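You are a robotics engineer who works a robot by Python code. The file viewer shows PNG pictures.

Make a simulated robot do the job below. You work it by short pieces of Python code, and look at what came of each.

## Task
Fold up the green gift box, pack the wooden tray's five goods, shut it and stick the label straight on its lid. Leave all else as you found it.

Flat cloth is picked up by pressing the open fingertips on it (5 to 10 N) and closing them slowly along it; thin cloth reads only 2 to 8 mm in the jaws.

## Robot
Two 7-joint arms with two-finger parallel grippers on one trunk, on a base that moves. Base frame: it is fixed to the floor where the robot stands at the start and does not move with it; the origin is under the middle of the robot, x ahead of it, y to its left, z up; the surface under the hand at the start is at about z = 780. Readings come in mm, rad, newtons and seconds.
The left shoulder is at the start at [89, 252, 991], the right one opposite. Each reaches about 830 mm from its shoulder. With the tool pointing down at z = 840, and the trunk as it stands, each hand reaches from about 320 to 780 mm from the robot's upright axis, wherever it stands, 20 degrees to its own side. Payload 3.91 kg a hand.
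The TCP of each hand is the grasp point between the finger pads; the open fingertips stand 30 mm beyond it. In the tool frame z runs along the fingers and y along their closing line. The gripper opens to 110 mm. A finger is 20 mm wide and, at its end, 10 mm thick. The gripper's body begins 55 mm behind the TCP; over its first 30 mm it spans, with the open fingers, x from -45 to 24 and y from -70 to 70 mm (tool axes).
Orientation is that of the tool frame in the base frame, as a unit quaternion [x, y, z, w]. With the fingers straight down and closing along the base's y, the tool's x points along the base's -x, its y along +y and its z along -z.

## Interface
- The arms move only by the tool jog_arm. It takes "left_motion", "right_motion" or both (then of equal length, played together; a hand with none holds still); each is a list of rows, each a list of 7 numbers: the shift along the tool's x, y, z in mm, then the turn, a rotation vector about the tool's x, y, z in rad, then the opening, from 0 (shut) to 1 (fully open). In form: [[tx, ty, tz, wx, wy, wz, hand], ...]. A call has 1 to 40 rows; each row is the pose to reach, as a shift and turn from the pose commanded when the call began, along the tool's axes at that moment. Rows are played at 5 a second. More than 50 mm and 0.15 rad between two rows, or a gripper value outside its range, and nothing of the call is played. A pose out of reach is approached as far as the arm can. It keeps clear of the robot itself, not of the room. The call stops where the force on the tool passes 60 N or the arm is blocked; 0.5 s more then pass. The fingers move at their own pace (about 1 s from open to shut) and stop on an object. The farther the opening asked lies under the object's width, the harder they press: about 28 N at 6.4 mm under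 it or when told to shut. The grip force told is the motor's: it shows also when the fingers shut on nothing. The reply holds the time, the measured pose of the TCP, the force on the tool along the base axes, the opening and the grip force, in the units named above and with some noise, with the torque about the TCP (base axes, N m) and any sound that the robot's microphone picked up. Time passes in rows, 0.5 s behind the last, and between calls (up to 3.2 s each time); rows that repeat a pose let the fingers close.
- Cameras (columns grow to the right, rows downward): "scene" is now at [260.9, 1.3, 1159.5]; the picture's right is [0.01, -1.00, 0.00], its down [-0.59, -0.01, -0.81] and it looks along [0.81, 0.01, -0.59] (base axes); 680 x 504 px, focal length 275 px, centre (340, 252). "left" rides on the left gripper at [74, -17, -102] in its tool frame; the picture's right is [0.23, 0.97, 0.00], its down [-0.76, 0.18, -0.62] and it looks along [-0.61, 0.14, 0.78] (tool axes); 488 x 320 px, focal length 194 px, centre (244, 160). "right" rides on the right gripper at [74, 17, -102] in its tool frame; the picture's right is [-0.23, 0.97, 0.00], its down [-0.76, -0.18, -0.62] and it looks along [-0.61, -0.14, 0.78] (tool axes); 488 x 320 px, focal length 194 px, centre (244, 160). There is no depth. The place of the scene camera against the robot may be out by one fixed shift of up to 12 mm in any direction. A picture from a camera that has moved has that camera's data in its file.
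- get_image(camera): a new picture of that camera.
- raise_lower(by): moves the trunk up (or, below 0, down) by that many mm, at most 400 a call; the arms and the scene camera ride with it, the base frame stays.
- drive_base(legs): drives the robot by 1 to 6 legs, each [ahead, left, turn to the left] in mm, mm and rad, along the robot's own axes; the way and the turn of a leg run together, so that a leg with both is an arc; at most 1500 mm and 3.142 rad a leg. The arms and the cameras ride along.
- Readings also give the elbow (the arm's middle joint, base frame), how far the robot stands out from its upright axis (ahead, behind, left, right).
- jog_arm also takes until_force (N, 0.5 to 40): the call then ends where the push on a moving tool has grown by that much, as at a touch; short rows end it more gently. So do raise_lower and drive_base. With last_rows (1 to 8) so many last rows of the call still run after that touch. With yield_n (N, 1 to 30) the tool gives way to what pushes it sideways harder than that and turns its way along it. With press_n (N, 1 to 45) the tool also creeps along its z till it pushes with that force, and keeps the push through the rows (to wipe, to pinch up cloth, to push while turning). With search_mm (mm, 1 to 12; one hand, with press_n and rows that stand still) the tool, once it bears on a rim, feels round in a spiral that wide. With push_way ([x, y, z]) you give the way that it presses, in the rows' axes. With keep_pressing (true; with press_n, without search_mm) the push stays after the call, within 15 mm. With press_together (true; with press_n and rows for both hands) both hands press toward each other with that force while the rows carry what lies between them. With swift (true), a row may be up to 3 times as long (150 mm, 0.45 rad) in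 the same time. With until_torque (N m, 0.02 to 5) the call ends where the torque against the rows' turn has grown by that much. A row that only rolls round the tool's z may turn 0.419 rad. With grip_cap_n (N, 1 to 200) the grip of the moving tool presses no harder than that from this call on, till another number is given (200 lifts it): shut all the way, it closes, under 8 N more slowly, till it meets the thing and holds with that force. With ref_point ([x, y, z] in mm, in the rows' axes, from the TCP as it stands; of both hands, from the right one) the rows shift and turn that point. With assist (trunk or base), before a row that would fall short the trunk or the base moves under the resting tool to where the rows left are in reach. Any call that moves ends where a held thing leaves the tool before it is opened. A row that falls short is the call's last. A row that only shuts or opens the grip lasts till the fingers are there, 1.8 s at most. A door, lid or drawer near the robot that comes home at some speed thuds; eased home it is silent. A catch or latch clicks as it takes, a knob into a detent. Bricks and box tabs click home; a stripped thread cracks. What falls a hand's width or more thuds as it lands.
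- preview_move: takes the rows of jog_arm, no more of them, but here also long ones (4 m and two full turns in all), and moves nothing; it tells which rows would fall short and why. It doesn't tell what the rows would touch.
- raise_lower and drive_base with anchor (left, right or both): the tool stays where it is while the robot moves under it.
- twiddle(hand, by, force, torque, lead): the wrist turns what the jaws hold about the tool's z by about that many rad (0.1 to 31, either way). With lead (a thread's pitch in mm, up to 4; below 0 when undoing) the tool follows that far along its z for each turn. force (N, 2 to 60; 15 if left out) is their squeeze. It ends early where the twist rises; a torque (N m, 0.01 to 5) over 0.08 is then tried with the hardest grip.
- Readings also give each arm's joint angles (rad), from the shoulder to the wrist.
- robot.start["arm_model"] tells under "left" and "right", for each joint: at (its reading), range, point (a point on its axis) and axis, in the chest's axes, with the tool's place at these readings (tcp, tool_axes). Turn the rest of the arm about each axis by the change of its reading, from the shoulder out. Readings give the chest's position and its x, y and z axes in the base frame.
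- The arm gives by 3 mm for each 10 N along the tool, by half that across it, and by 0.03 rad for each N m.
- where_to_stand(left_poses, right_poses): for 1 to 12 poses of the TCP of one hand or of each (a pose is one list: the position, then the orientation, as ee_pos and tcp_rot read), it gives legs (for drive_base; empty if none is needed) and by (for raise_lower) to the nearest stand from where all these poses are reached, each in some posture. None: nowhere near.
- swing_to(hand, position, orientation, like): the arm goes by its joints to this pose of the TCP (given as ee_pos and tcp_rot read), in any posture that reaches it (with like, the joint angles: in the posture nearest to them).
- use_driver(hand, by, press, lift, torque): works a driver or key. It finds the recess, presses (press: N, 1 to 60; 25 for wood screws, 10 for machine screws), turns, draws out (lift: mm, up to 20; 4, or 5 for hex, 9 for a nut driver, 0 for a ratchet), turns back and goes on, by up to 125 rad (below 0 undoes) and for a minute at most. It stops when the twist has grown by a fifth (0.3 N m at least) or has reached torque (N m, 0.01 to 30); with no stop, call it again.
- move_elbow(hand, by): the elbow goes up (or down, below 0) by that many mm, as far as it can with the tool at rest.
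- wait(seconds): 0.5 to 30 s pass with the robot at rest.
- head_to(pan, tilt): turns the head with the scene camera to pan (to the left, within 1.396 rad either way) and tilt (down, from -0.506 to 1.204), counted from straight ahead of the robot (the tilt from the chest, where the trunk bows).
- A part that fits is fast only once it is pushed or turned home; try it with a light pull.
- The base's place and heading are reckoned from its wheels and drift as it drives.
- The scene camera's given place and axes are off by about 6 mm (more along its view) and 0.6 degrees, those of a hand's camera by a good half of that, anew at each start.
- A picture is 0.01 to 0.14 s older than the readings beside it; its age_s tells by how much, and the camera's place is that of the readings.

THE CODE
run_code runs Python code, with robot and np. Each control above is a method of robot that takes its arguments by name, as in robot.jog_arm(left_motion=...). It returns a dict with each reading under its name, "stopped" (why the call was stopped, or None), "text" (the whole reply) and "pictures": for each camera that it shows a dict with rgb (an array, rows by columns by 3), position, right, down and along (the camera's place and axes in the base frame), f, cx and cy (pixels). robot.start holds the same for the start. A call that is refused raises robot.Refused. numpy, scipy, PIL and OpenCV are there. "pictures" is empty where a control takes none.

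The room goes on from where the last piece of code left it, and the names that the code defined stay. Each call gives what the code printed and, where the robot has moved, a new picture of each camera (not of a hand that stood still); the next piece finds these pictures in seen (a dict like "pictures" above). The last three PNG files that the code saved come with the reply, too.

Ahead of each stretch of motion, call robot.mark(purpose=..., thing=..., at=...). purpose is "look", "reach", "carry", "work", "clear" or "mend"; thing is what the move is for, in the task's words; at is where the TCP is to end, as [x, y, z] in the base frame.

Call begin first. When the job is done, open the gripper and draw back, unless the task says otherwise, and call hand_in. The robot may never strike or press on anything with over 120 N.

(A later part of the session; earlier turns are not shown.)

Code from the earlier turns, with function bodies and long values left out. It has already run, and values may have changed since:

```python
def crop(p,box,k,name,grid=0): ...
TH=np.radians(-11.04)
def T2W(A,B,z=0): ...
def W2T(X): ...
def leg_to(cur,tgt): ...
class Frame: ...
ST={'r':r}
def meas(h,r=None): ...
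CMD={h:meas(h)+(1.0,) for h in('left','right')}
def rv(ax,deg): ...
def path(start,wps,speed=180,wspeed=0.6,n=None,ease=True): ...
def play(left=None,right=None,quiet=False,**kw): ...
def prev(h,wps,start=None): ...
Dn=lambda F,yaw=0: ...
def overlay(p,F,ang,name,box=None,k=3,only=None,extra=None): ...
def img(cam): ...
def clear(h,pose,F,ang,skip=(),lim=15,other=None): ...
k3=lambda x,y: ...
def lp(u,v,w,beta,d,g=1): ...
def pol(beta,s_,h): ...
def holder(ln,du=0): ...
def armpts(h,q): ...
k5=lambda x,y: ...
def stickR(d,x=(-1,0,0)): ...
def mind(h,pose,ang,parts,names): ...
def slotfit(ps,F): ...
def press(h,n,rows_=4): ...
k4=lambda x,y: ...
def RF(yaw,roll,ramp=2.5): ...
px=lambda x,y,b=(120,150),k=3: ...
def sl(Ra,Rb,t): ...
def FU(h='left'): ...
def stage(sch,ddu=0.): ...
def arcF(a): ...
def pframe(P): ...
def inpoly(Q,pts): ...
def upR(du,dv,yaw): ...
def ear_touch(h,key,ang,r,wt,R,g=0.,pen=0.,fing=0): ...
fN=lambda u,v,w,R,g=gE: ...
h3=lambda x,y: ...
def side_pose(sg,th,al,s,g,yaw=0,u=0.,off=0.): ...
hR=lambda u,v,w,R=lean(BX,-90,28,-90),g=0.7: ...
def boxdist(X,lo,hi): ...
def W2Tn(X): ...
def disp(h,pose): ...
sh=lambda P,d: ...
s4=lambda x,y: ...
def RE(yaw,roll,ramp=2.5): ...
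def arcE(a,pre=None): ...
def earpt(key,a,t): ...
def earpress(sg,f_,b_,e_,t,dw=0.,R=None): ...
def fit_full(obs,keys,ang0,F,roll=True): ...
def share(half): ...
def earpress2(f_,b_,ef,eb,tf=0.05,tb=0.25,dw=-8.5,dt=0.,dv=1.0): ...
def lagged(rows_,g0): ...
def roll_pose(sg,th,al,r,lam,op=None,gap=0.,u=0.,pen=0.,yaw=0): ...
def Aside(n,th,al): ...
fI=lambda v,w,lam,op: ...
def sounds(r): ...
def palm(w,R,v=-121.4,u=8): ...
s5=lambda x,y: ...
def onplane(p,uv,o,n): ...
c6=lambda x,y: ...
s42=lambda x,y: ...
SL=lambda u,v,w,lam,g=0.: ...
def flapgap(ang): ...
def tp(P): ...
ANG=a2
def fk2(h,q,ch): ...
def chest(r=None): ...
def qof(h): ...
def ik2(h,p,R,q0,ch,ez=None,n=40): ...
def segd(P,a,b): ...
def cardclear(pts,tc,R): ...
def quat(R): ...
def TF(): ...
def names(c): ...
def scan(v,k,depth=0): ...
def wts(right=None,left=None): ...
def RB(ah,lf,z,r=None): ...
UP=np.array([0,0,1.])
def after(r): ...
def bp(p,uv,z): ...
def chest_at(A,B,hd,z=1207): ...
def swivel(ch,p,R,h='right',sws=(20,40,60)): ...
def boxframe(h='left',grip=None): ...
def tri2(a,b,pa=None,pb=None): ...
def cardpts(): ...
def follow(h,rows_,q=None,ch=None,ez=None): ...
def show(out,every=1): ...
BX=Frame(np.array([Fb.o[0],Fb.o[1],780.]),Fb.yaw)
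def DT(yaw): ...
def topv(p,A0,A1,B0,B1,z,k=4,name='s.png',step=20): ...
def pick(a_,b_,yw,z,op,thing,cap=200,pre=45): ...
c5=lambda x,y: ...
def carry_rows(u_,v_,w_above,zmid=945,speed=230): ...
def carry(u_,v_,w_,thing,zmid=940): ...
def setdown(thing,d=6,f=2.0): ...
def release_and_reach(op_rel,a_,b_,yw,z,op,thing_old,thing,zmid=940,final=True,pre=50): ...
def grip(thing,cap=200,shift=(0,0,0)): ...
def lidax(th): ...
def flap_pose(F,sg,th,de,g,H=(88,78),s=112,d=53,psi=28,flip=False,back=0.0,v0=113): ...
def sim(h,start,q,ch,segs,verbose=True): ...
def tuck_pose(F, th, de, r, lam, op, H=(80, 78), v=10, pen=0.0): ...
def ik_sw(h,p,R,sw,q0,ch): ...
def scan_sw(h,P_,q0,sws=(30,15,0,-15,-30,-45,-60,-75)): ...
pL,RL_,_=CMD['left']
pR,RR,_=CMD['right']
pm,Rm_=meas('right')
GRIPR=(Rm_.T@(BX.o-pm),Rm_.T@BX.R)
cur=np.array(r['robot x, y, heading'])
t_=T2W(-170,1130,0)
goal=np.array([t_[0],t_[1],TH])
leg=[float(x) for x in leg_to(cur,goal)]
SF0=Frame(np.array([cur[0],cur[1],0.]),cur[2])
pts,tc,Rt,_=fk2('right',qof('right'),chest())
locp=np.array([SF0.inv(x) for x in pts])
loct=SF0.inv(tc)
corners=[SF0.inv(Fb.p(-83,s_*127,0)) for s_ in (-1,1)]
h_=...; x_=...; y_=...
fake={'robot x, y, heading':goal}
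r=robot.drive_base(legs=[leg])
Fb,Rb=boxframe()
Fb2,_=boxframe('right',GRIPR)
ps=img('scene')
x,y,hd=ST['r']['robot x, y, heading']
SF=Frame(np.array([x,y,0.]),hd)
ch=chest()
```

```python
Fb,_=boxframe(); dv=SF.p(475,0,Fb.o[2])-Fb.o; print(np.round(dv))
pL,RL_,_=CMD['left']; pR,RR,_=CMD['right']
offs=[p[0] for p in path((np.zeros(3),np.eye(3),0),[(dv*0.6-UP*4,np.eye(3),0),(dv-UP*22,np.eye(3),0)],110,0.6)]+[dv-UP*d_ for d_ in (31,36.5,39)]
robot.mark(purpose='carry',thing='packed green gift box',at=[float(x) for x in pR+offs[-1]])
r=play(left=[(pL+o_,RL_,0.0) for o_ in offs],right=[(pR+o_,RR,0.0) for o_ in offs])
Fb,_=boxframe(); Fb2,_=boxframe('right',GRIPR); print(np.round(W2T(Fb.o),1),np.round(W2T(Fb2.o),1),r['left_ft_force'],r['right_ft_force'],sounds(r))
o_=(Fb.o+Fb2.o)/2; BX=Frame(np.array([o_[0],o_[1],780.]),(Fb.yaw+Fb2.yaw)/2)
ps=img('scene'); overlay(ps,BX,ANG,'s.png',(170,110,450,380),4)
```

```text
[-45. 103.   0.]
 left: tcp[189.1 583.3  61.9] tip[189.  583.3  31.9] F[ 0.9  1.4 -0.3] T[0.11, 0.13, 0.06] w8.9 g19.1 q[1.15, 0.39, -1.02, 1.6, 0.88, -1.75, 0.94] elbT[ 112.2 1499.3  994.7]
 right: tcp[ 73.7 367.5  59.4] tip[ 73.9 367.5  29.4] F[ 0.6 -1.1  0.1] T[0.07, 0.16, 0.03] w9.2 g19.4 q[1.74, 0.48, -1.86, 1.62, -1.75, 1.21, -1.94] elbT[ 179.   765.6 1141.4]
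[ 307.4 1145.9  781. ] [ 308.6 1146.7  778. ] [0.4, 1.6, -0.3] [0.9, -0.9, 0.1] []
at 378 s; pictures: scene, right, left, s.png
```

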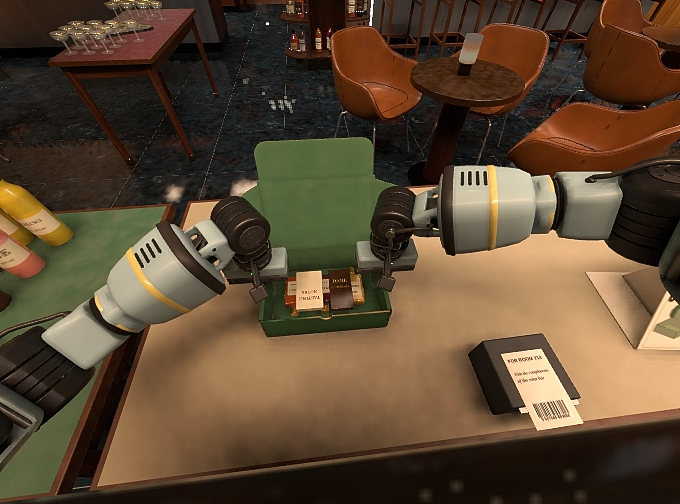

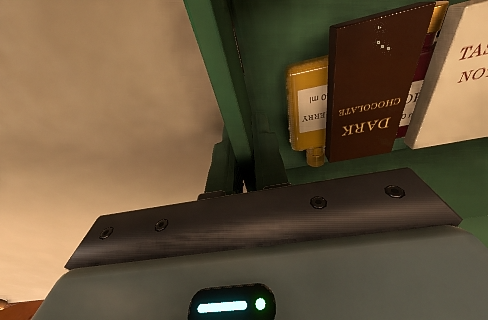

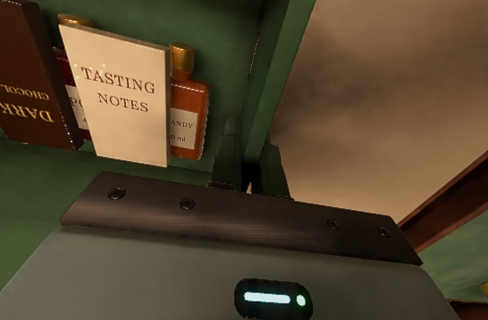

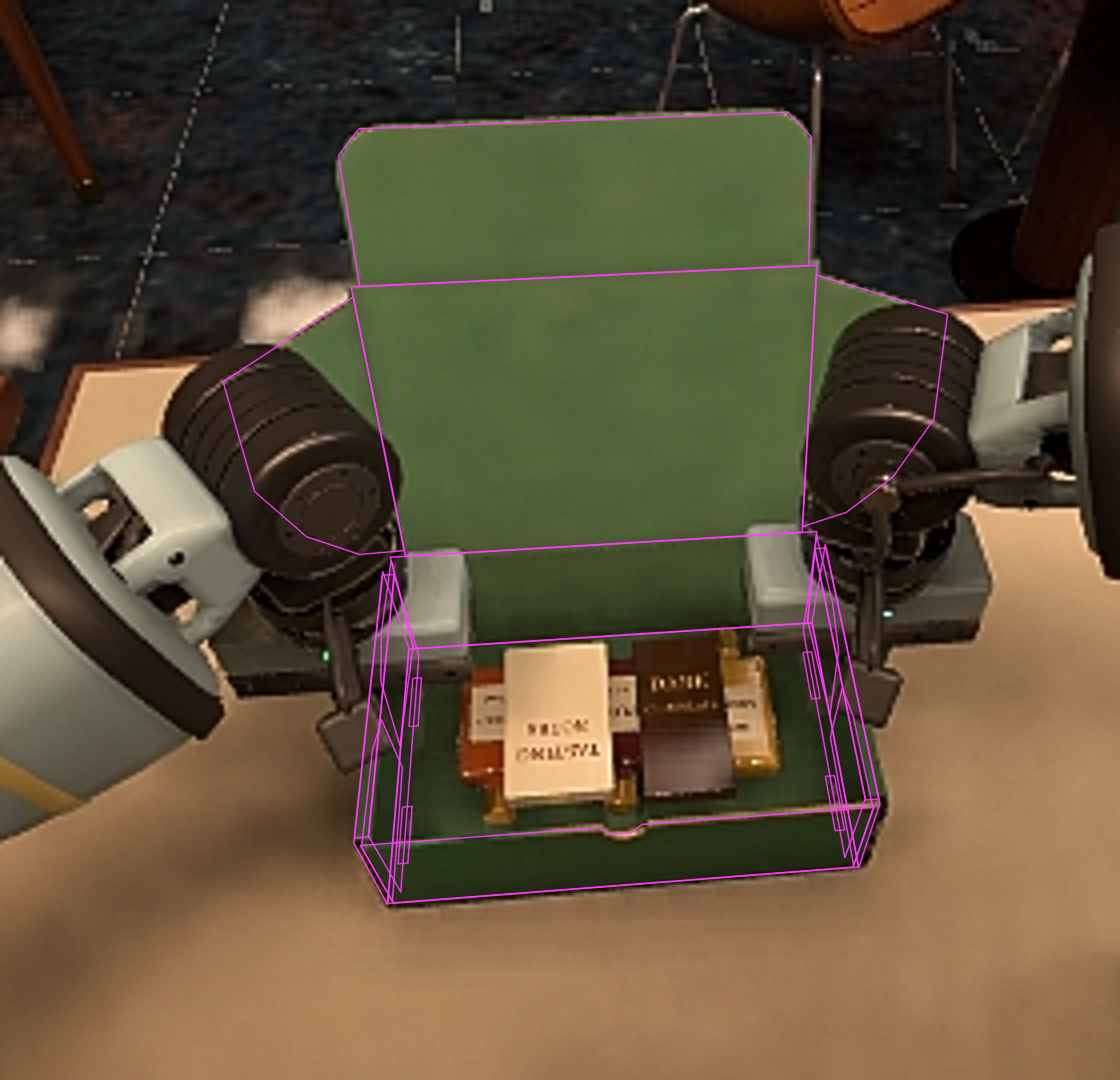

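```python
ch=chest(); RBx=Dn(BX,0)
def swing_check(h,qa,qb,ang=ANG,n=21,verbose=False):
    _,ta,_,_=fk2(h,qa,ch); _,tb,_,_=fk2(h,qb,ch); dev=0; low=1e9; hits=[]; cc=1e9
    for t in np.linspace(0,1,n):
        pts,tc,Rt,_=fk2(h,qa+(qb-qa)*t,ch); dev=max(dev,segd(tc[None],ta,tb)); low=min(low,tc[2]); cc=min(cc,min(cardclear(pts,tc,Rt)))
        c=clear(h,(tc,Rt,0.25),BX,ang,lim=60)
        if verbose: print(round(t,2),np.round(BX.inv(tc)),np.round(BX.R.T@Rt[:,2],1),c)
        hits+=c
    return round(dev),round(min(ta[2],tb[2])-low),cc,min([int(x.split(':')[1]) for x in hits]+[99])
P2_=flap_pose(BX,-1,-16,0,0.25,back=70)
for sw in (0,-15):
    qb,_=ik_sw('right',P2_[0],P2_[1],sw,np.array([1.6,0.4,-0.9,0.9,1.4,-1.8,-0.7]),ch); print(sw,np.round(qb,2),np.round(BX.inv(P2_[0])))
qb,_=ik_sw('right',P2_[0],P2_[1],0,np.array([1.6,0.4,-0.9,0.9,1.4,-1.8,-0.7]),ch)
for (u_,v_,w_),tilt in [((3,-130,135),0),((0,-200,170),0),((-30,-300,200),0),((-60,-380,250),0),((0,-200,200),35),((0,-260,250),35)]:
    R1_=rv(BX.d(1,0,0),tilt)@RBx
    q=qof('right')
    for P_ in path(CMD['right'],[(BX.p(3,-123,125),RBx,0),(BX.p(u_,v_,w_),R1_,0)],200,0.6): q,e1,e2,_=ik2('right',P_[0],P_[1],q,ch)
    print((u_,v_,w_),tilt,np.round(q,1),swing_check('right',q,qb))
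```

```text
0 [ 1.9  0.4 -1.6  0.7  2.1 -1.7 -1.2] [ 143. -213.  271.]
-15 [ 1.8  0.4 -1.3  0.7  1.9 -1.8 -1.1] [ 143. -213.  271.]
(3, -130, 135) 0 [ 1.9  0.5 -1.8  1.7 -1.6  1.3 -1.9] (213, 0, 241, 0)
(0, -200, 170) 0 [ 1.9  0.7 -1.8  1.8 -1.6  1.4 -2. ] (192, 0, 219, 10)
(-30, -300, 200) 0 [ 2.   1.  -1.8  2.  -1.6  1.4 -2.2] (203, 0, 215, 37)
(-60, -380, 250) 0 [ 2.1  1.3 -1.7  2.  -1.5  1.6 -2.4] (240, 0, 202, 48)
(0, -200, 200) 35 [ 1.7  1.  -1.5  1.8 -1.2  1.  -2.4] (187, 0, 191, 22)
(0, -260, 250) 35 [ 1.8  1.1 -1.5  1.8 -1.1  1.2 -2.6] (216, 5, 191, 48)
at 378 s; pictures: none, as the robot has not moved
```

```python
def tool_R(zdir,xhint):
    z=np.array(zdir,float); z/=np.linalg.norm(z); x=np.array(xhint,float); x=x-z*(x@z); x/=np.linalg.norm(x); return BX.R@np.c_[x,np.cross(z,x),z]
R1_=tool_R((0.45,0.3,-0.84),(-1,-0.25,0)); W1=BX.p(-20,-380,370); P1_=(W1+190*R1_[:,2],R1_,0.25)
rows1=list(path(CMD['right'],[(BX.p(3,-123,100),RBx,0.25),(BX.p(5,-140,135),RBx,0.25),P1_],200,0.6))
o_=follow('right',rows1); qa=o_[-1][0]; print(len(rows1),np.round(qa,2),np.round(BX.inv(P1_[0])),np.min([x[4] for x in o_],0))
for P_ in rows1: print(np.round(BX.inv(P_[0])),clear('right',P_,BX,ANG,lim=25))
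R2_=tool_R((0.42,0.38,-0.82),(0,-1,-0.2)); W2=BX.p(40,-385,420); P2_=(W2+190*R2_[:,2],R2_,0.25)
for sw in (0,-15):
    qb,el=ik_sw('right',P2_[0],P2_[1],sw,np.array([1.6,0.9,-1.4,1.4,1.6,-1.1,-0.9]),ch); print(sw,np.round(qb,2),np.round(BX.inv(P2_[0])),np.round(W2T(el)),swing_check('right',qa,qb))
qb,el=ik_sw('right',P2_[0],P2_[1],-10,np.array([1.6,0.9,-1.4,1.4,1.6,-1.1,-0.9]),ch)
swing_check('right',qa,qb,n=9,verbose=True)
sg,d0=-1,0
segs=[('pre',[flap_pose(BX,sg,-16,d0,0,back=45)]),('pinch',[flap_pose(BX,sg,-16,d0,0)]),('fold',[flap_pose(BX,sg,-16+21*t,d0+(94-d0)*t,0) for t in np.linspace(0.2,1,5)]),('tilt',[flap_pose(BX,sg,t,94,0) for t in (15,27,40,51)])]
cur,q=sim('right',P2_,qb,ch,segs)
```

```text
9 [ 1.9  1.2 -1.7  1.9 -1.7  0.8 -2.6] [  66. -323.  210.] [215 189 222 268 297]
[   4. -123.   84.] ['f+/efR:6', 'f-/efR:9', 'f+/ebR:6', 'f-/ebR:9', 'f+/oR:9', 'f-/oR:6', 'f+/sR:3', 'f-/sR:6', 'f+/iR:3', 'f-/iR:13']
[   3. -126.  112.] ['f+/efR:20', 'f-/efR:25', 'f+/ebR:14', 'f-/ebR:21', 'f+/oR:13', 'f-/oR:15', 'f+/sR:7', 'f-/sR:15', 'f+/iR:7', 'f-/iR:22']
[   6. -144.  139.] []
[  12. -167.  160.] []
[  20. -196.  179.] []
[  31. -229.  194.] []
[  43. -263.  204.] []
[  55. -296.  209.] []
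[  66. -323.  210.] []
0 [ 1.9  1.  -1.6  1.6  1.7 -1.  -1. ] [ 120. -313.  264.] [  70.  622. 1201.] (132, 0, 189, 99)
-15 [ 1.6  1.  -1.1  1.6  1.5 -1.2 -1. ] [ 120. -313.  264.] [  72.  628. 1148.] (157, 0, 176, 99)
0.0 [  66. -323.  210.] [ 0.5  0.3 -0.8] []
0.12 [  78. -262.  257.] [ 0.5  0.6 -0.6] []
0.25 [ 105. -236.  320.] [ 0.6  0.8 -0.3] []
0.38 [ 142. -247.  373.] [ 0.7  0.7 -0.1] []
0.5 [ 178. -285.  396.] [ 0.9  0.5 -0. ] []
0.62 [ 201. -326.  381.] [ 1.   0.3 -0.1] []
0.75 [ 201. -350.  339.] [ 0.9  0.2 -0.4] []
0.88 [ 172. -344.  291.] [ 0.7  0.2 -0.7] []
1.0 [ 120. -313.  264.] [ 0.4  0.4 -0.8] []
  pre 7 [1.8, 0.4, -1.3, 0.8, 1.9, -1.7, -1.1] err 0 0 tight [] elb [353, -360, 1175] wr [654, -292, 1191]
  pinch 2 [1.7, 0.4, -1.3, 0.9, 1.9, -1.6, -1.1] err 0 0 tight [] elb [349, -364, 1153] wr [643, -270, 1152]
  fold 17 [1.7, 0.6, -1.5, 2.1, 0.8, -1.6, 1.6] err 0 0 tight [] elb [330, -404, 1145] wr [379, -99, 1149]
  tilt 8 [1.4, 0.5, -2.1, 2.1, -0.5, -1.9, 2.0] err 0 0 tight [] elb [306, -372, 1044] wr [225, -97, 930]
at 378 s; pictures: none, as the robot has not moved
```

```python
W1=BX.p(-20,-405,370); P1_=(W1+190*R1_[:,2],R1_,0.25)
H0=(92.5,77.5)
pL,RL_,_=CMD['left']; pR,RR,_=CMD['right']
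rowsR=list(path((pR,RR,0.25),[(pR+UP*48,RR,0.25),(BX.p(5,-138,138),RR,0.25),P1_],190,0.6))
PreL=flap_pose(BX,1,-16.4,31,0.25,H=H0,back=42); viaL=flap_pose(BX,1,-16.4,31,0.25,H=H0,back=62)
rowsL=list(path((pL,RL_,0.25),[(pL+UP*50,RL_,0.25),(BX.p(0,140,175),sl(RL_,PreL[1],0.25),0.25),(BX.p(35,172,250),sl(RL_,PreL[1],0.7),0.25),viaL,PreL],190,0.6))
n=max(len(rowsL),len(rowsR)); print(len(rowsL),len(rowsR))
rowsR=list(path((pR,RR,0.25),[(pR+UP*48,RR,0.25),(BX.p(5,-138,138),RR,0.25),P1_],190,0.6,n=n))
for a_,b_ in zip(rowsR,rowsL): print(np.round(BX.inv(a_[0])),np.round(BX.inv(b_[0])),clear('right',a_,BX,ANG,lim=6),[c for c in clear('left',b_,BX,ANG,lim=30) if '/dL' in c or '/lid' in c or '/tuck' in c or int(c.split(':')[1])<6])
prev('left',rowsL); prev('right',rowsR)
```

```text
13 10
[   6. -126.   78.] [  4. 120.  83.] [] []
[   6. -126.   97.] [  4. 120. 108.] [] []
[   5. -128.  120.] [  4. 124. 133.] [] []
[   5. -140.  140.] [  1. 134. 159.] [] []
[   8. -155.  154.] [ -0. 142. 182.] [] []
[  13. -174.  168.] [  4. 150. 204.] [] []
[  18. -196.  180.] [ 13. 159. 224.] [] []
[  24. -221.  191.] [ 26. 167. 241.] [] []
[  32. -247.  199.] [ 40. 174. 254.] [] []
[  40. -275.  205.] [ 66. 184. 266.] [] ['f+/dL:26']
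[  49. -302.  208.] [ 90. 192. 274.] [] []
[  58. -326.  210.] [100. 195. 277.] [] []
[  66. -348.  210.] [ 99. 187. 259.] [] ['f+/dL:25', 'f-/dL:23']
left every row is in reach
right every row is in reach
at 378 s; pictures: scene
```

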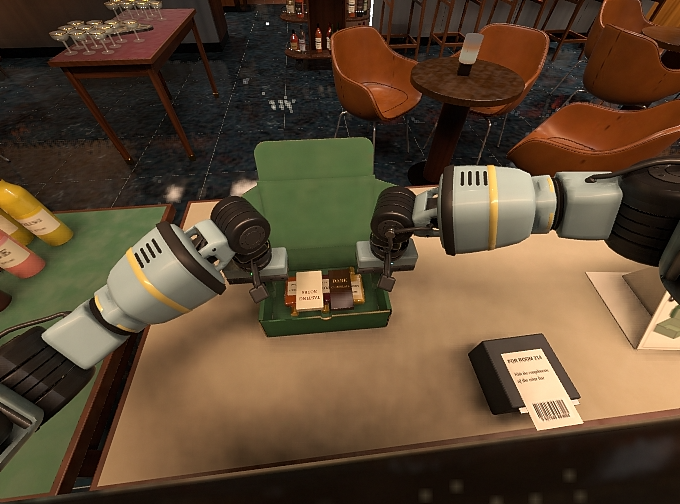

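```python
robot.mark(purpose='clear',thing='side walls of the green gift box',at=[float(x) for x in pR+UP*50])
r=play(left=[(pL,RL_,0.25)],right=[(pR,RR,0.25)],quiet=True); print(r['left_grip_width'],r['right_grip_width'])
robot.mark(purpose='reach',thing='dust flaps of the lid',at=[float(x) for x in PreL[0]])
r=play(left=rowsL,right=rowsR); print(sounds(r))
ps=img('scene'); pl=img('left')
overlay(ps,BX,ANG,'s.png',(170,110,450,380),4); overlay(pl,BX,ANG,'l.png',(0,0,488,320),3)
```

```text
!! off right 3.2 0.002
27.3 27.1
  !! off left 2.5 0.007
  !! off right 3.5 0.008
 left: tcp[ 97.9 187.7 256.4] tip[ 97.6 175.5 229. ] F[-0.5  0.1 -1.2] T[-0.02, 0.01, 0.02] w27.3 g0.1 q[1.53, 0.54, -0.86, 1.35, 1.46, -1.72, -0.28] elbT[ 153.1 1549.5 1106.3]
 right: tcp[  66.3 -348.4  213.6] tip[  79.7 -339.3  188.3] F[-0.4  0.9  0.1] T[0.0, -0.02, 0.03] w27.1 g0.0 q[1.93, 1.22, -1.74, 1.82, -1.62, 0.86, -2.7] elbT[  19.   592.3 1198.1]
[]
at 381 s; pictures: scene, right, left, s.png, l.png
```

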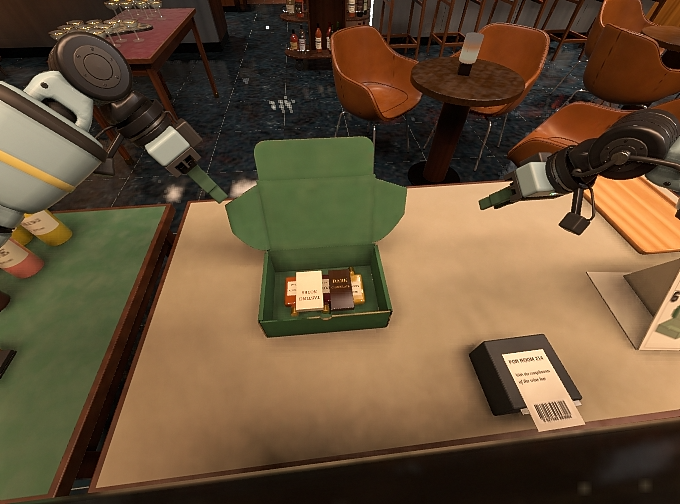

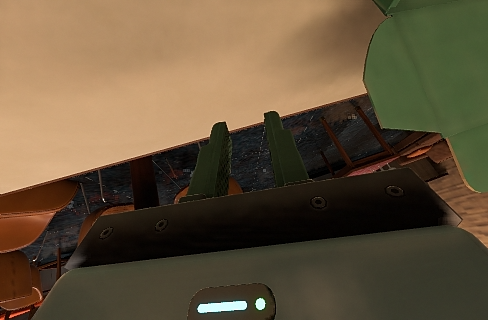

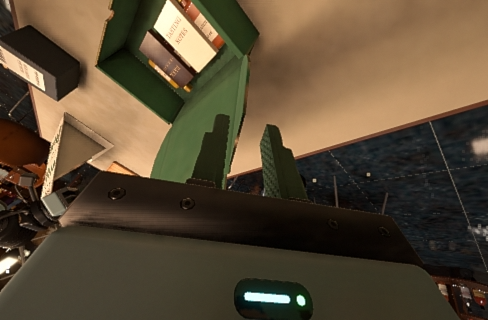

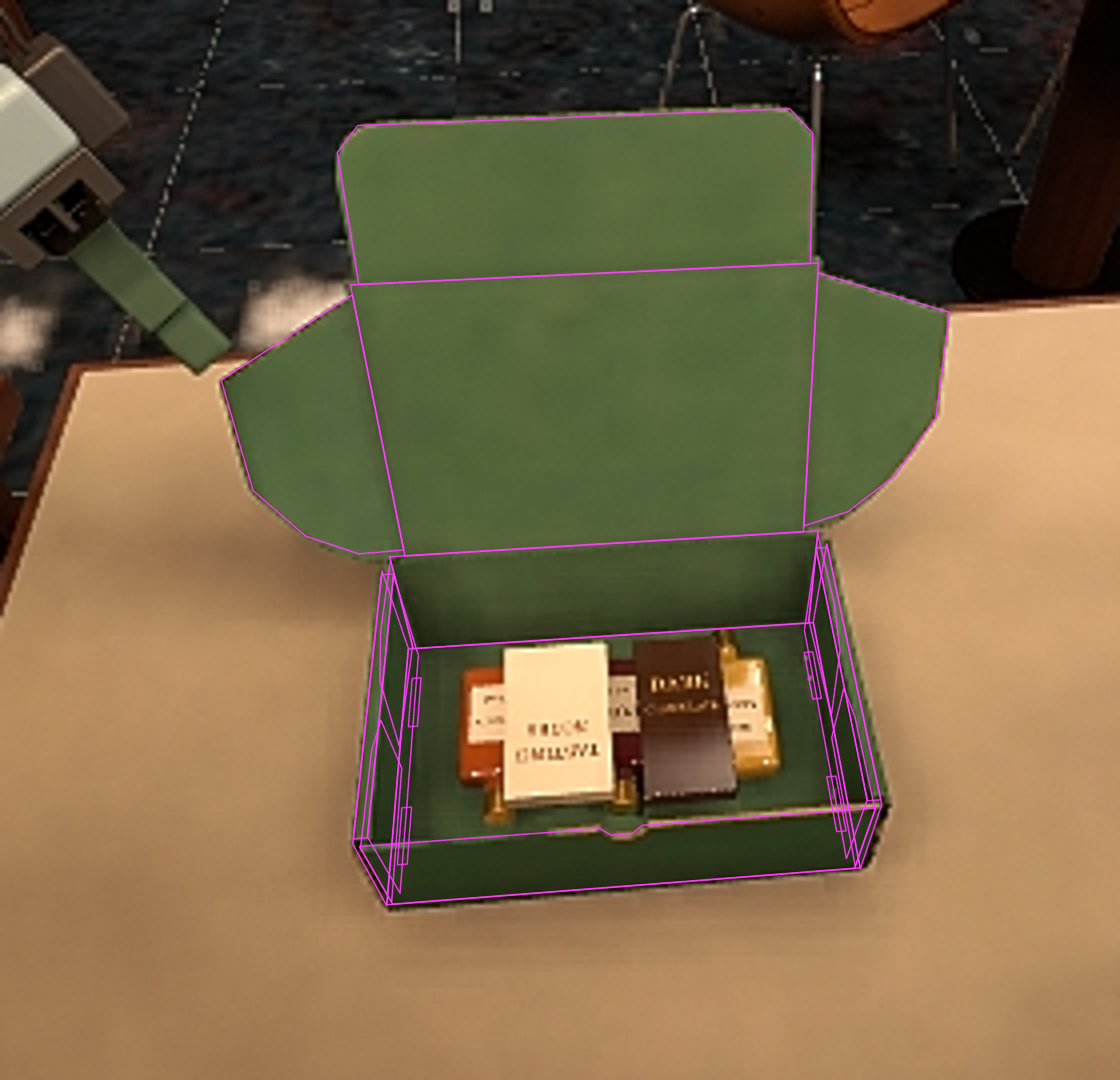

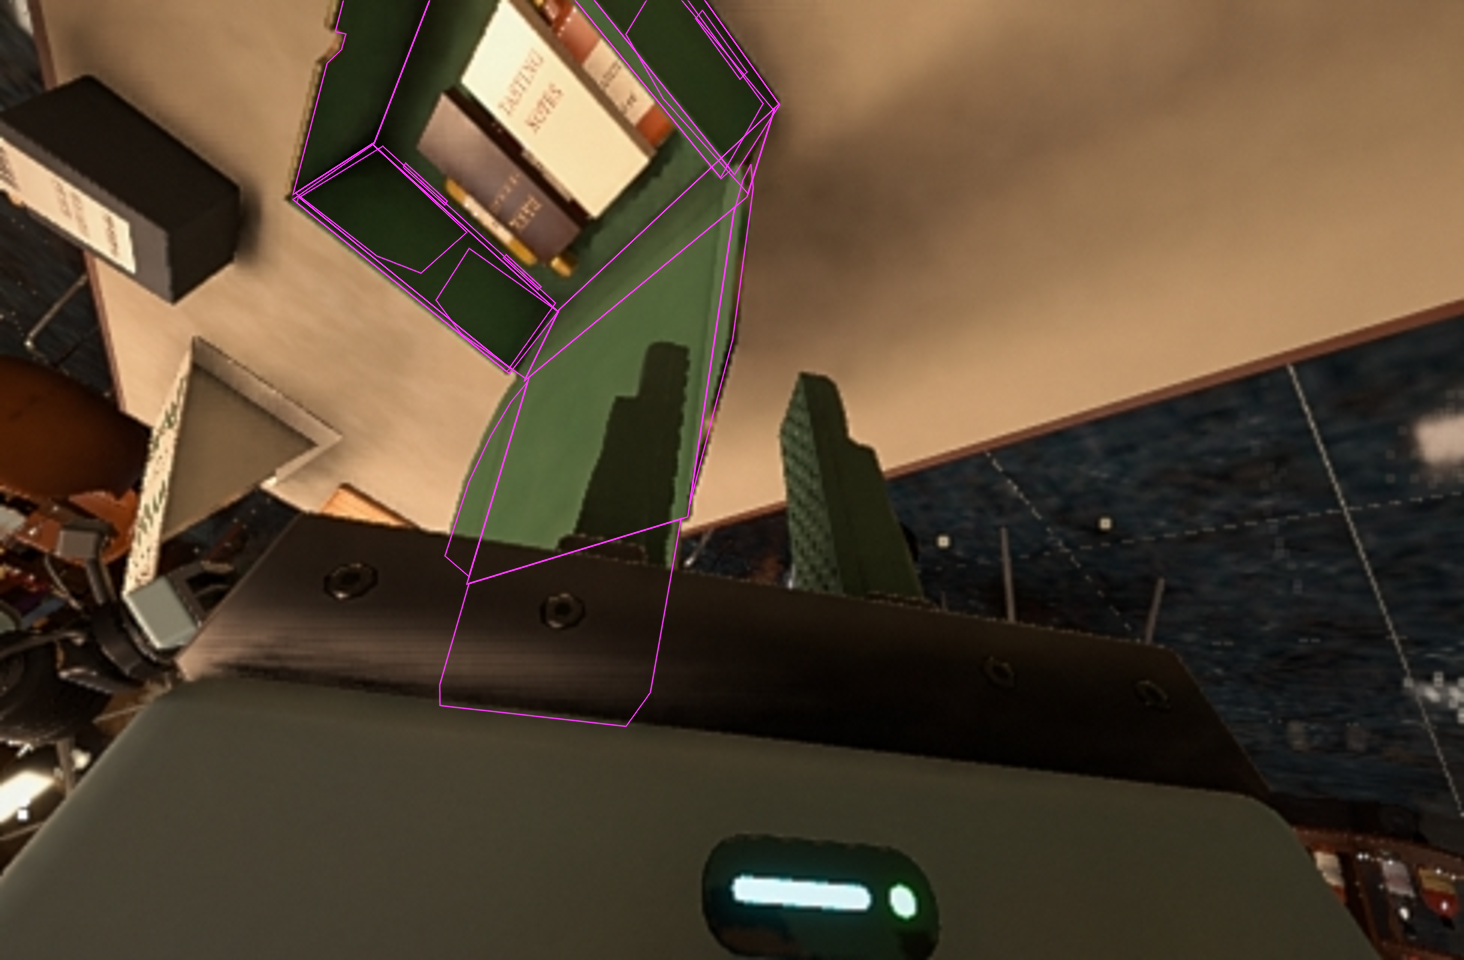

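```python
ch=chest()
W2=BX.p(40,-400,420); P2_=(W2+190*R2_[:,2],R2_,0.25)
qb,el=ik_sw('right',P2_[0],P2_[1],-18,np.array([1.6,0.9,-1.4,1.4,1.6,-1.1,-0.9]),ch); print(np.round(qb,2),swing_check('right',qof('right'),qb))
robot.mark(purpose='reach',thing='right dust flap of the lid',at=[float(x) for x in P2_[0]])
try:
    r=robot.swing_to(hand='right',position=[float(x) for x in P2_[0]],orientation=quat(P2_[1]),like=[float(x) for x in qb]); after(r)
except robot.Refused as e: print('refused',e)
```

```text
[ 1.5  1.  -1.   1.6  1.5 -1.2 -1.1] (165, 0, 169, 99)
stopped: None [] | robot [-166. 1142.] 0.4 chest [-145. 1144. 1208.] 19.2 [-458.0, 56.0] [640.0, 280.0, 484.0, 594.0]
left tcpT [ 407. 1333. 1036.] F [0.3, 0.4, -0.8] T [0.02, -0.01, -0.02] w 27.3 elb [ 154. 1550. 1108.] [ 1.5  0.5 -0.9  1.3  1.5 -1.7 -0.3]
right tcpT [ 426.  818. 1045.] F [-1.0, 0.0, -0.1] T [0.02, -0.01, 0.01] w 27.1 elb [  69.  626. 1136.] [ 1.5  1.  -1.   1.6  1.5 -1.2 -1.1]
at 387 s; pictures: scene, right
```

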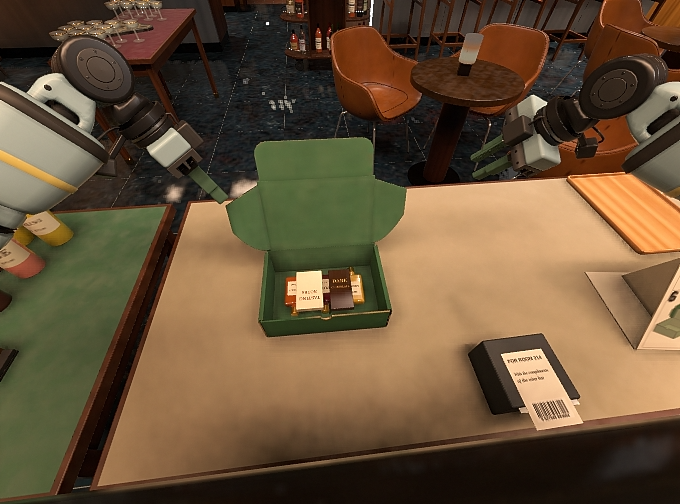

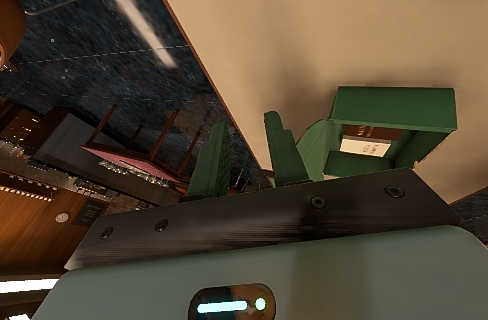

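```python
pr=img('right'); overlay(pr,BX,ANG,'r.png',(250,60,480,220),6)
```

```text
at 387 s; pictures: r.png
```

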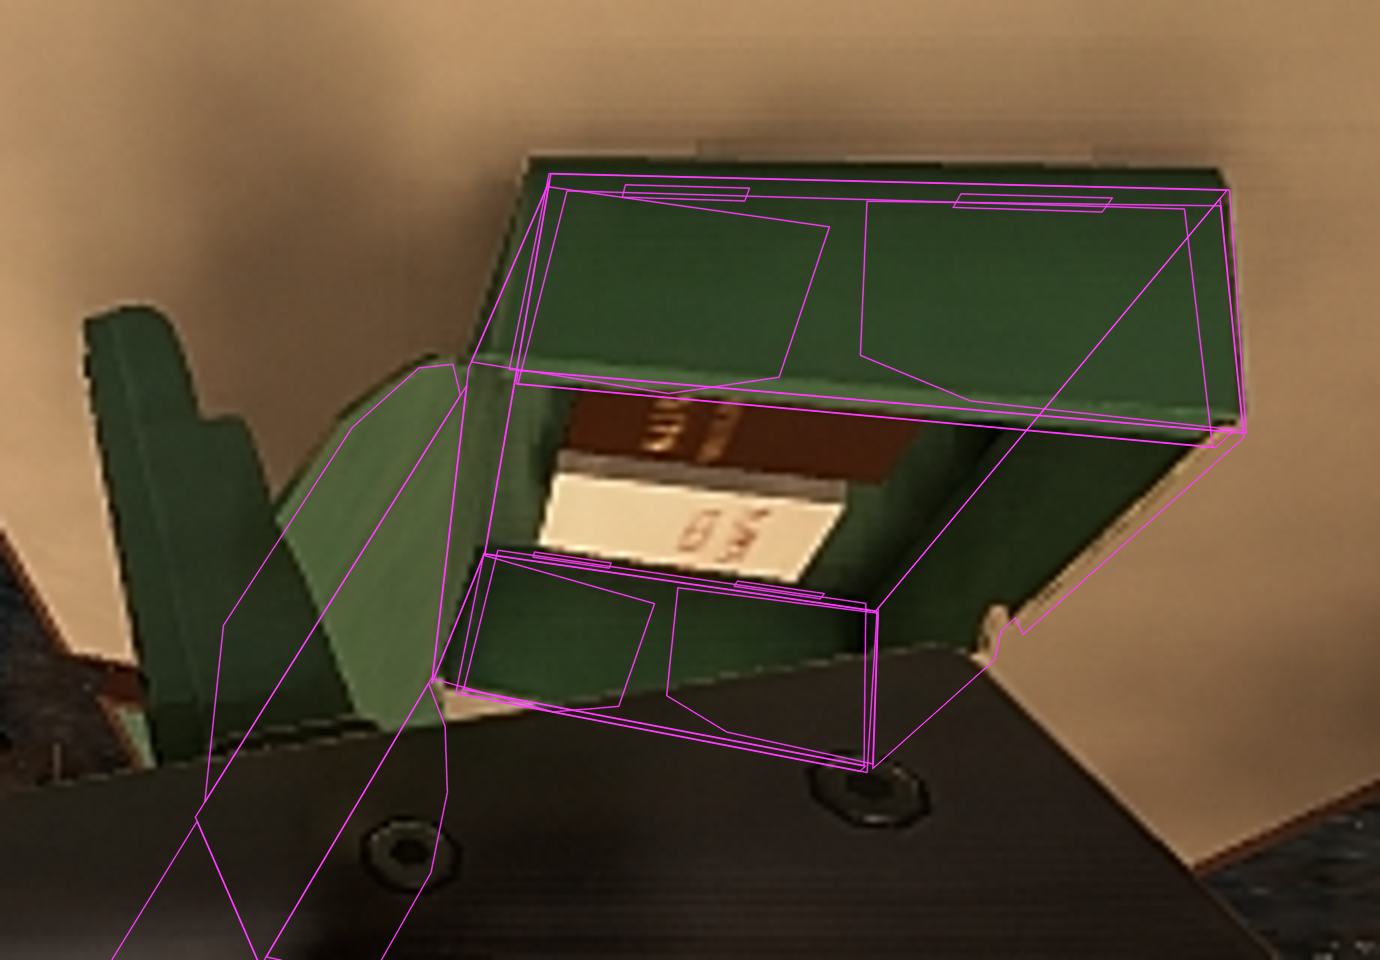

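```python
def Hof(t): return (92.5-11*t,77.5+0.5*t)
def angs(th,dL,dR,t,tk=0):
    a=dict(ANG); a['b']=81.2+8.8*t; a['lid']=90+th-a['b']; a['dL']=dL; a['dR']=dR; a['tuck']=tk; return a
def filt(c,own): return [x for x in c if not (x.startswith('f') and '/'+own in x)]
for t in np.linspace(0,1,6):
    th=-16.4+21*t; dR=94*t; dL=31+63*t; a=angs(th,dL,dR,t)
    PR_=flap_pose(BX,-1,th,dR,0.03,H=Hof(t)); PL_=flap_pose(BX,1,th,dL,0.03,H=Hof(t))
    print(round(t,1),filt(clear('right',PR_,BX,a,lim=18),'dR'),filt(clear('left',PL_,BX,a,lim=18),'dL'))
for th in (20,35,45,52):
    a=angs(th,94,94,1); PR_=flap_pose(BX,-1,th,94,0.03,H=Hof(1)); PL_=flap_pose(BX,1,th,94,0.03,H=Hof(1))
    print(th,filt(clear('right',PR_,BX,a,lim=25),'dR'),filt(clear('left',PL_,BX,a,lim=25),'dL'),np.round(BX.inv(PR_[0]+PR_[1]@np.array([74,17,-102]))))
PinR=flap_pose(BX,-1,-16.4,0,0.25,H=H0); PinL=flap_pose(BX,1,-16.4,31,0.25,H=H0)
rowsR=list(path(CMD['right'],[flap_pose(BX,-1,-16.4,0,0.25,H=H0,back=60),flap_pose(BX,-1,-16.4,0,0.25,H=H0,back=30),PinR],130,0.6))
for a_ in rowsR: print(np.round(BX.inv(a_[0])),clear('right',a_,BX,ANG,lim=20))
prev('right',rowsR)
```

```text
0.0 [] []
0.2 [] []
0.4 [] []
0.6 [] []
0.8 [] []
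1.0 [] []
20 [] [] [-153.  -83.  199.]
35 [] [] [-176.  -83.  134.]
45 [] [] [-182.  -83.   89.]
52 ['f+/f:24', 'f-/f:23', 'f-/efR:21', 'f+/oR:24', 'f-/oR:17', 'f+/sR:20', 'f-/sR:16', 'f+/iR:20', 'f-/iR:16'] ['f+/f:23', 'f-/f:24', 'f+/efL:21', 'f+/oL:17', 'f-/oL:24', 'f+/sL:16', 'f-/sL:20', 'f+/iL:16', 'f-/iL:20'] [-181.  -83.   57.]
[ 127. -313.  265.] []
[ 135. -295.  265.] []
[ 141. -276.  265.] []
[ 146. -257.  264.] []
[ 149. -238.  263.] []
[ 148. -221.  262.] []
[ 146. -207.  261.] []
[ 140. -196.  240.] ['f+/dR:19', 'f-/dR:19']
[ 135. -187.  223.] ['f+/dR:13', 'f-/dR:14']
[ 132. -180.  210.] ['f+/dR:13', 'f-/dR:14']
right every row is in reach
at 387 s; pictures: scene
```

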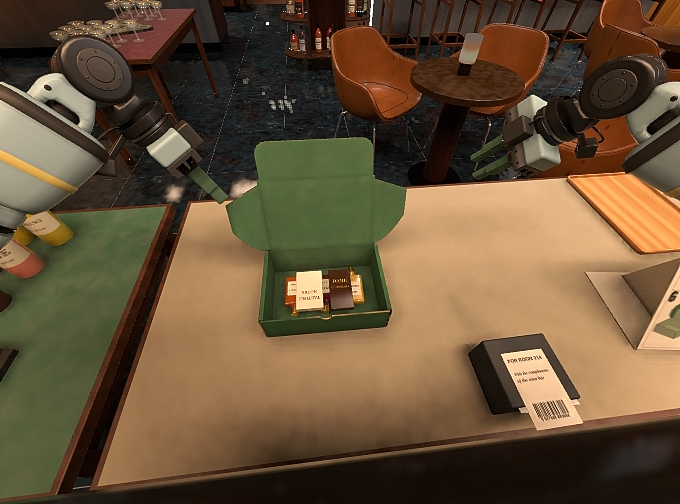

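```python
n=len(rowsR); rowsL=list(path(CMD['left'],[PinL],130,0.6,n=n))
robot.mark(purpose='reach',thing='dust flaps of the lid',at=[float(x) for x in PinR[0]])
r=play(left=rowsL,right=rowsR); print(sounds(r))
ps=img('scene'); pl=img('left'); pr=img('right')
overlay(ps,BX,ANG,'s.png',(170,110,450,380),4); crop(pl,(150,40,350,200),6,'l.png',0); crop(pr,(150,40,350,200),6,'r.png',0)
```

```text
left: tcp[ 97.9 172.1 221.6] tip[ 97.2 160.1 194.1] F[0.9 0.5 0.3] T[-0.01, -0.04, 0.01] w27.3 g0.0 q[1.47, 0.51, -0.89, 1.33, 1.42, -1.66, -0.3] elbT[ 155.7 1539.4 1095. ]
 right: tcp[ 133.  -178.8  209. ] tip[ 125.5 -164.9  183.5] F[-0.5  0.3 -0.1] T[-0.01, -0.02, 0.0] w27.1 g0.0 q[1.64, 0.37, -1.06, 0.8, 1.66, -1.74, -1.07] elbT[ 189.6  798.9 1133.9]
[]
at 389 s; pictures: scene, right, left, s.png, l.png, r.png
```

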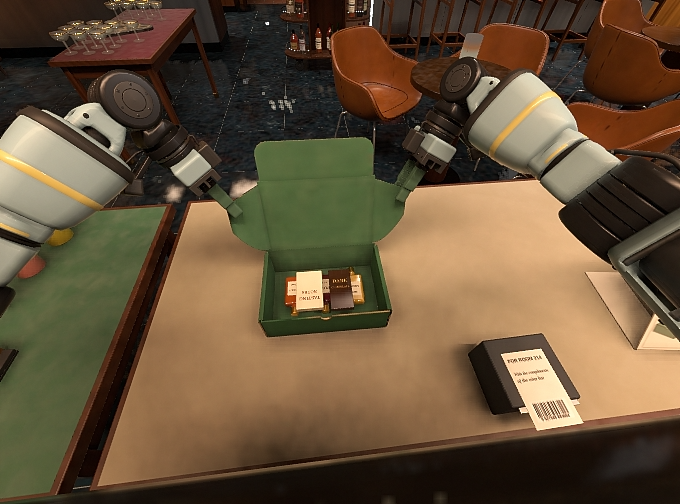

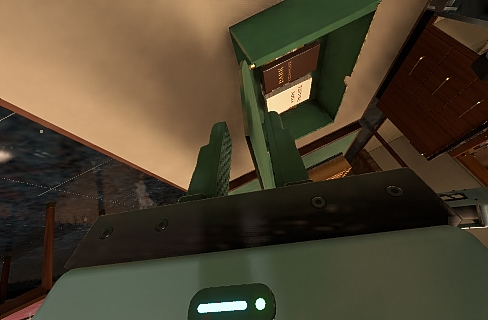

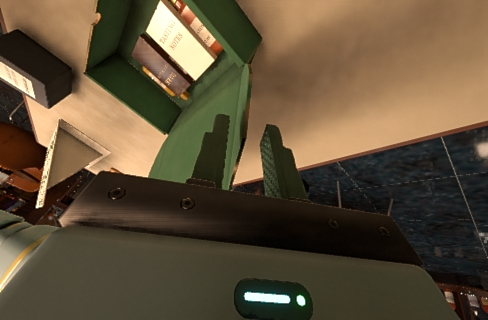

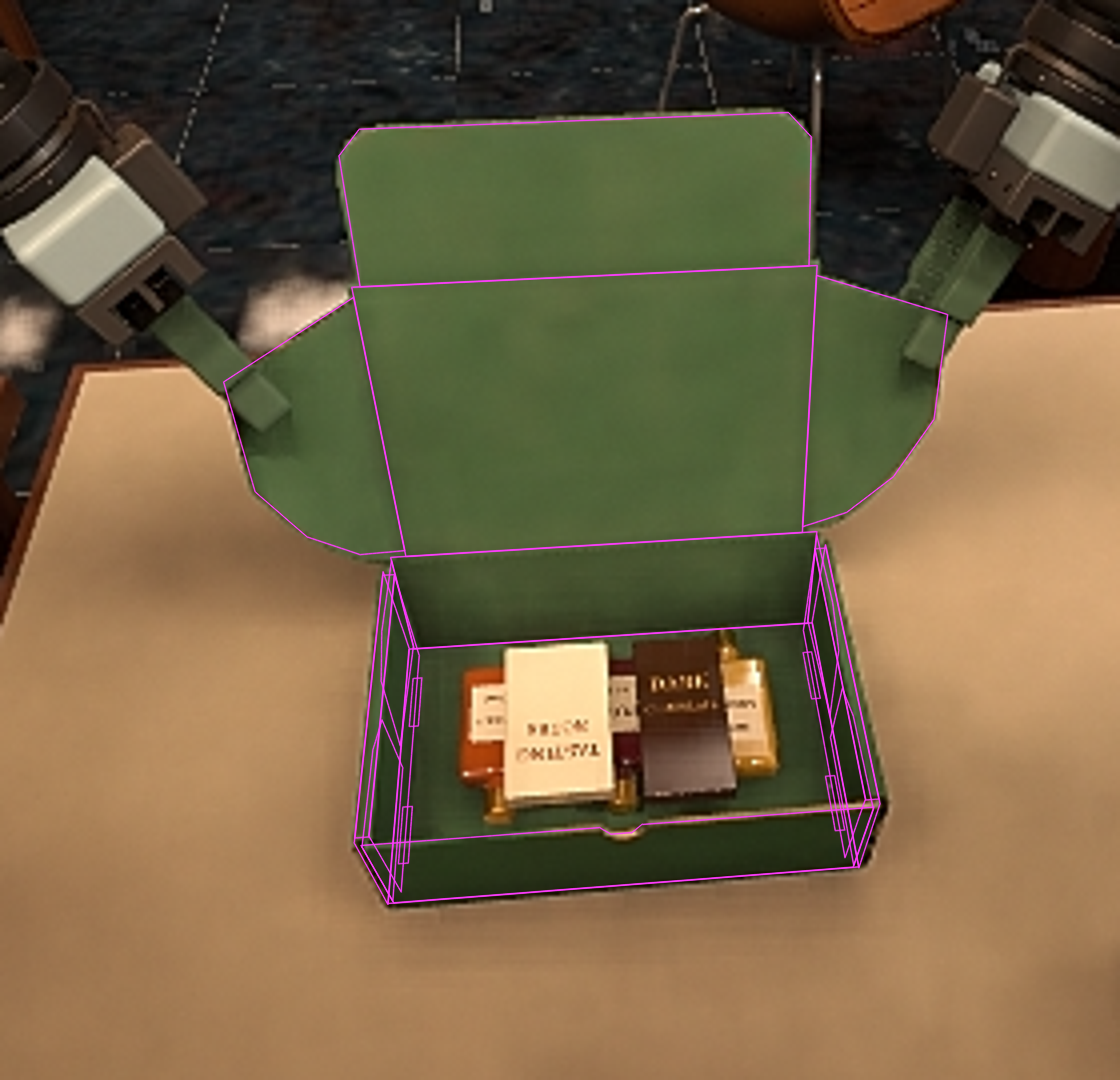

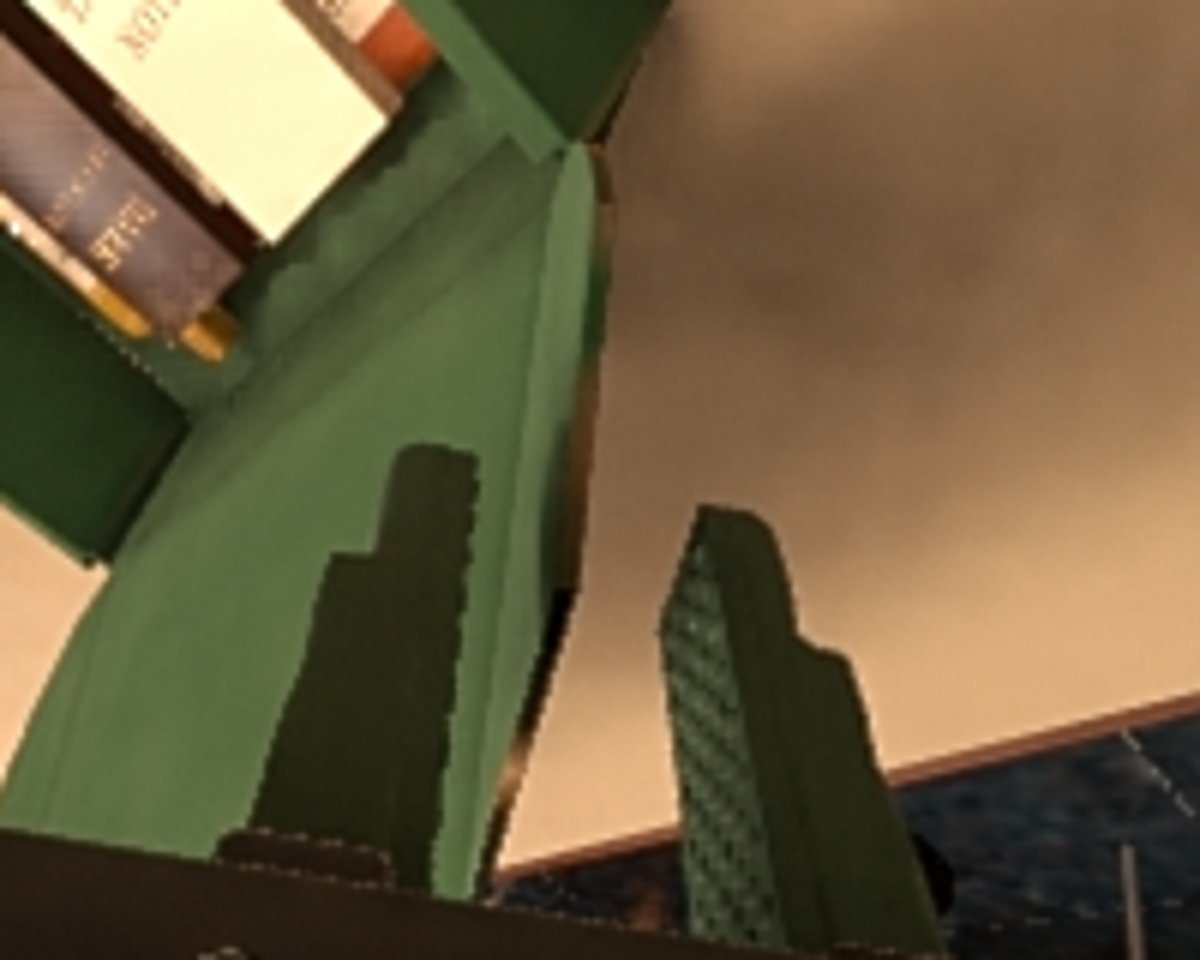

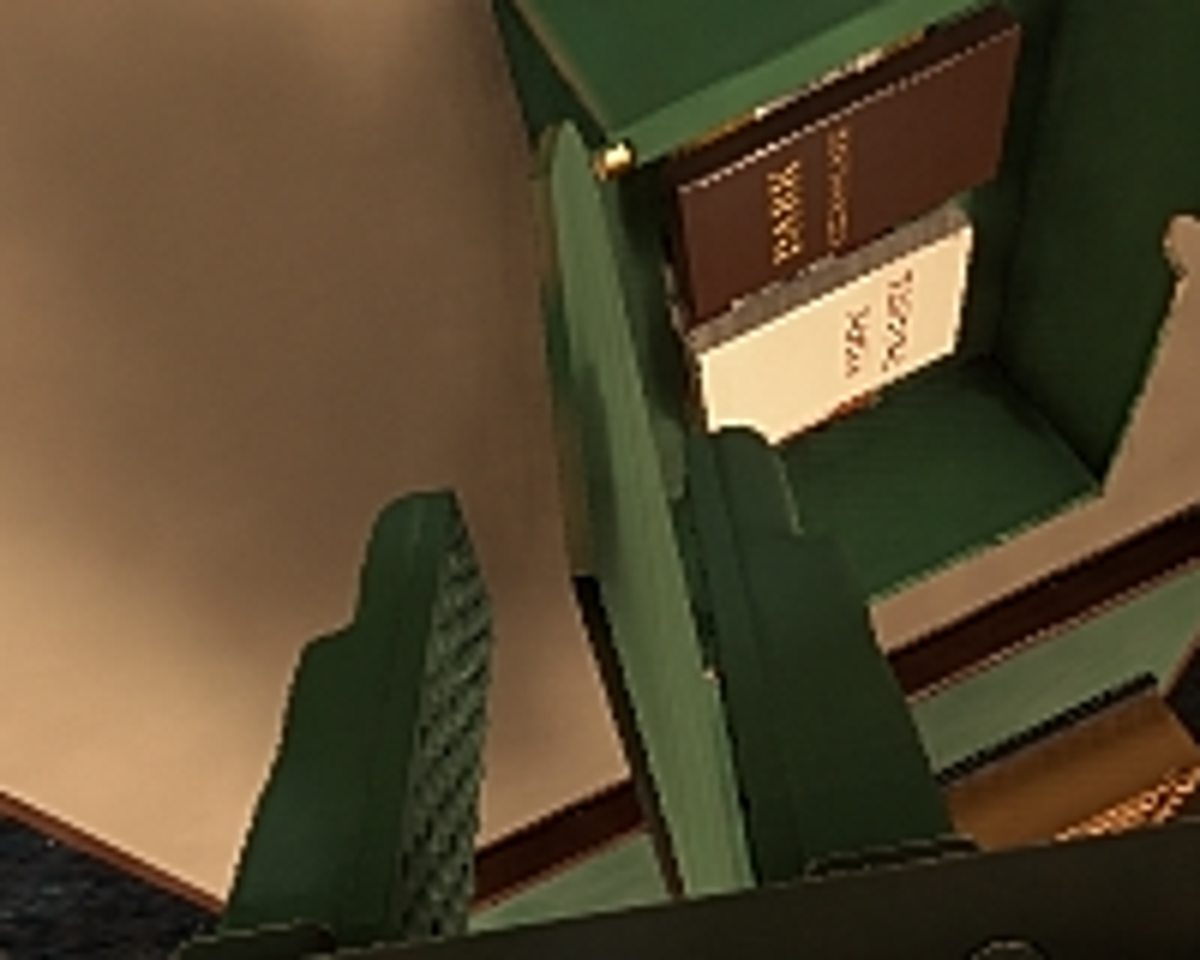

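```python
pL,RL_,_=CMD['left']; pR,RR,_=CMD['right']
robot.mark(purpose='reach',thing='dust flaps of the lid',at=[float(x) for x in pR])
r=play(left=[(pL,RL_,0.0)],right=[(pR,RR,0.0)],grip_cap_n=16)
assert r['left_grip_width']>0.8 and r['right_grip_width']>0.8, (r['left_grip_width'],r['right_grip_width'])
def foldrows(ts):
    return [flap_pose(BX,1,-16.4+21*t,31+63*t,0,H=Hof(t),v0=113.5) for t in ts],[flap_pose(BX,-1,-16.4+21*t,94*t,0,H=Hof(t),v0=113.5) for t in ts]
rl,rr=foldrows([0.03,0.09,0.16,0.235,0.31,0.385,0.46,0.53,0.58])
robot.mark(purpose='work',thing='dust flaps of the lid',at=[float(x) for x in foldrows([1])[1][0][0]])
r=play(left=rl,right=rr); print(FU('left'),FU('right'),sounds(r))
t=0.58; a=angs(-16.4+21*t,31+63*t,94*t,t)
ps=img('scene'); overlay(ps,BX,a,'s.png',(170,110,450,380),4)
```

```text
!! off left 3.0 0.008
 left: tcp[ 97.4 172.1 222.4] tip[ 96.6 160.  195. ] F[-1.3 -0.4  0.1] T[-0.12, 0.08, -0.02] w2.4 g16.7 q[1.47, 0.5, -0.88, 1.33, 1.43, -1.66, -0.3] elbT[ 155.7 1539.4 1095. ]
 right: tcp[ 131.6 -179.5  209.4] tip[ 123.8 -165.5  184. ] F[-1.7  0.5  2.3] T[0.06, 0.29, 0.13] w2.4 g17.1 q[1.64, 0.37, -1.06, 0.79, 1.67, -1.74, -1.08] elbT[ 192.4  799.1 1132. ]
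  >> ['left_mean force: [-0.13, -0.28, 0.18]', 'right_mean force: [-0.55, -0.1, 0.24]']
 left: tcp[ 34.3 138.9 221.9] tip[ 45.8 133.7 194.7] F[-0.1  1.3  5.2] T[0.01, -0.15, 0.0] w2.1 g16.2 q[1.35, 0.6, -0.96, 1.95, 0.95, -1.62, 0.68] elbT[ 125.1 1567.5 1067.4]
 right: tcp[  41.6 -152.7  220.6] tip[  51.3 -144.5  193.4] F[ 0.6 -1.2 -0.7] T[0.01, -0.11, 0.02] w2.0 g16.4 q[1.49, 0.75, -1.14, 1.93, 1.17, -1.4, 0.49] elbT[ 121.4  685.1 1108.7]
[-0.1  1.3  5.2] [ 0.6 -1.2 -0.7] []
at 393 s; pictures: scene, right, left, s.png
```

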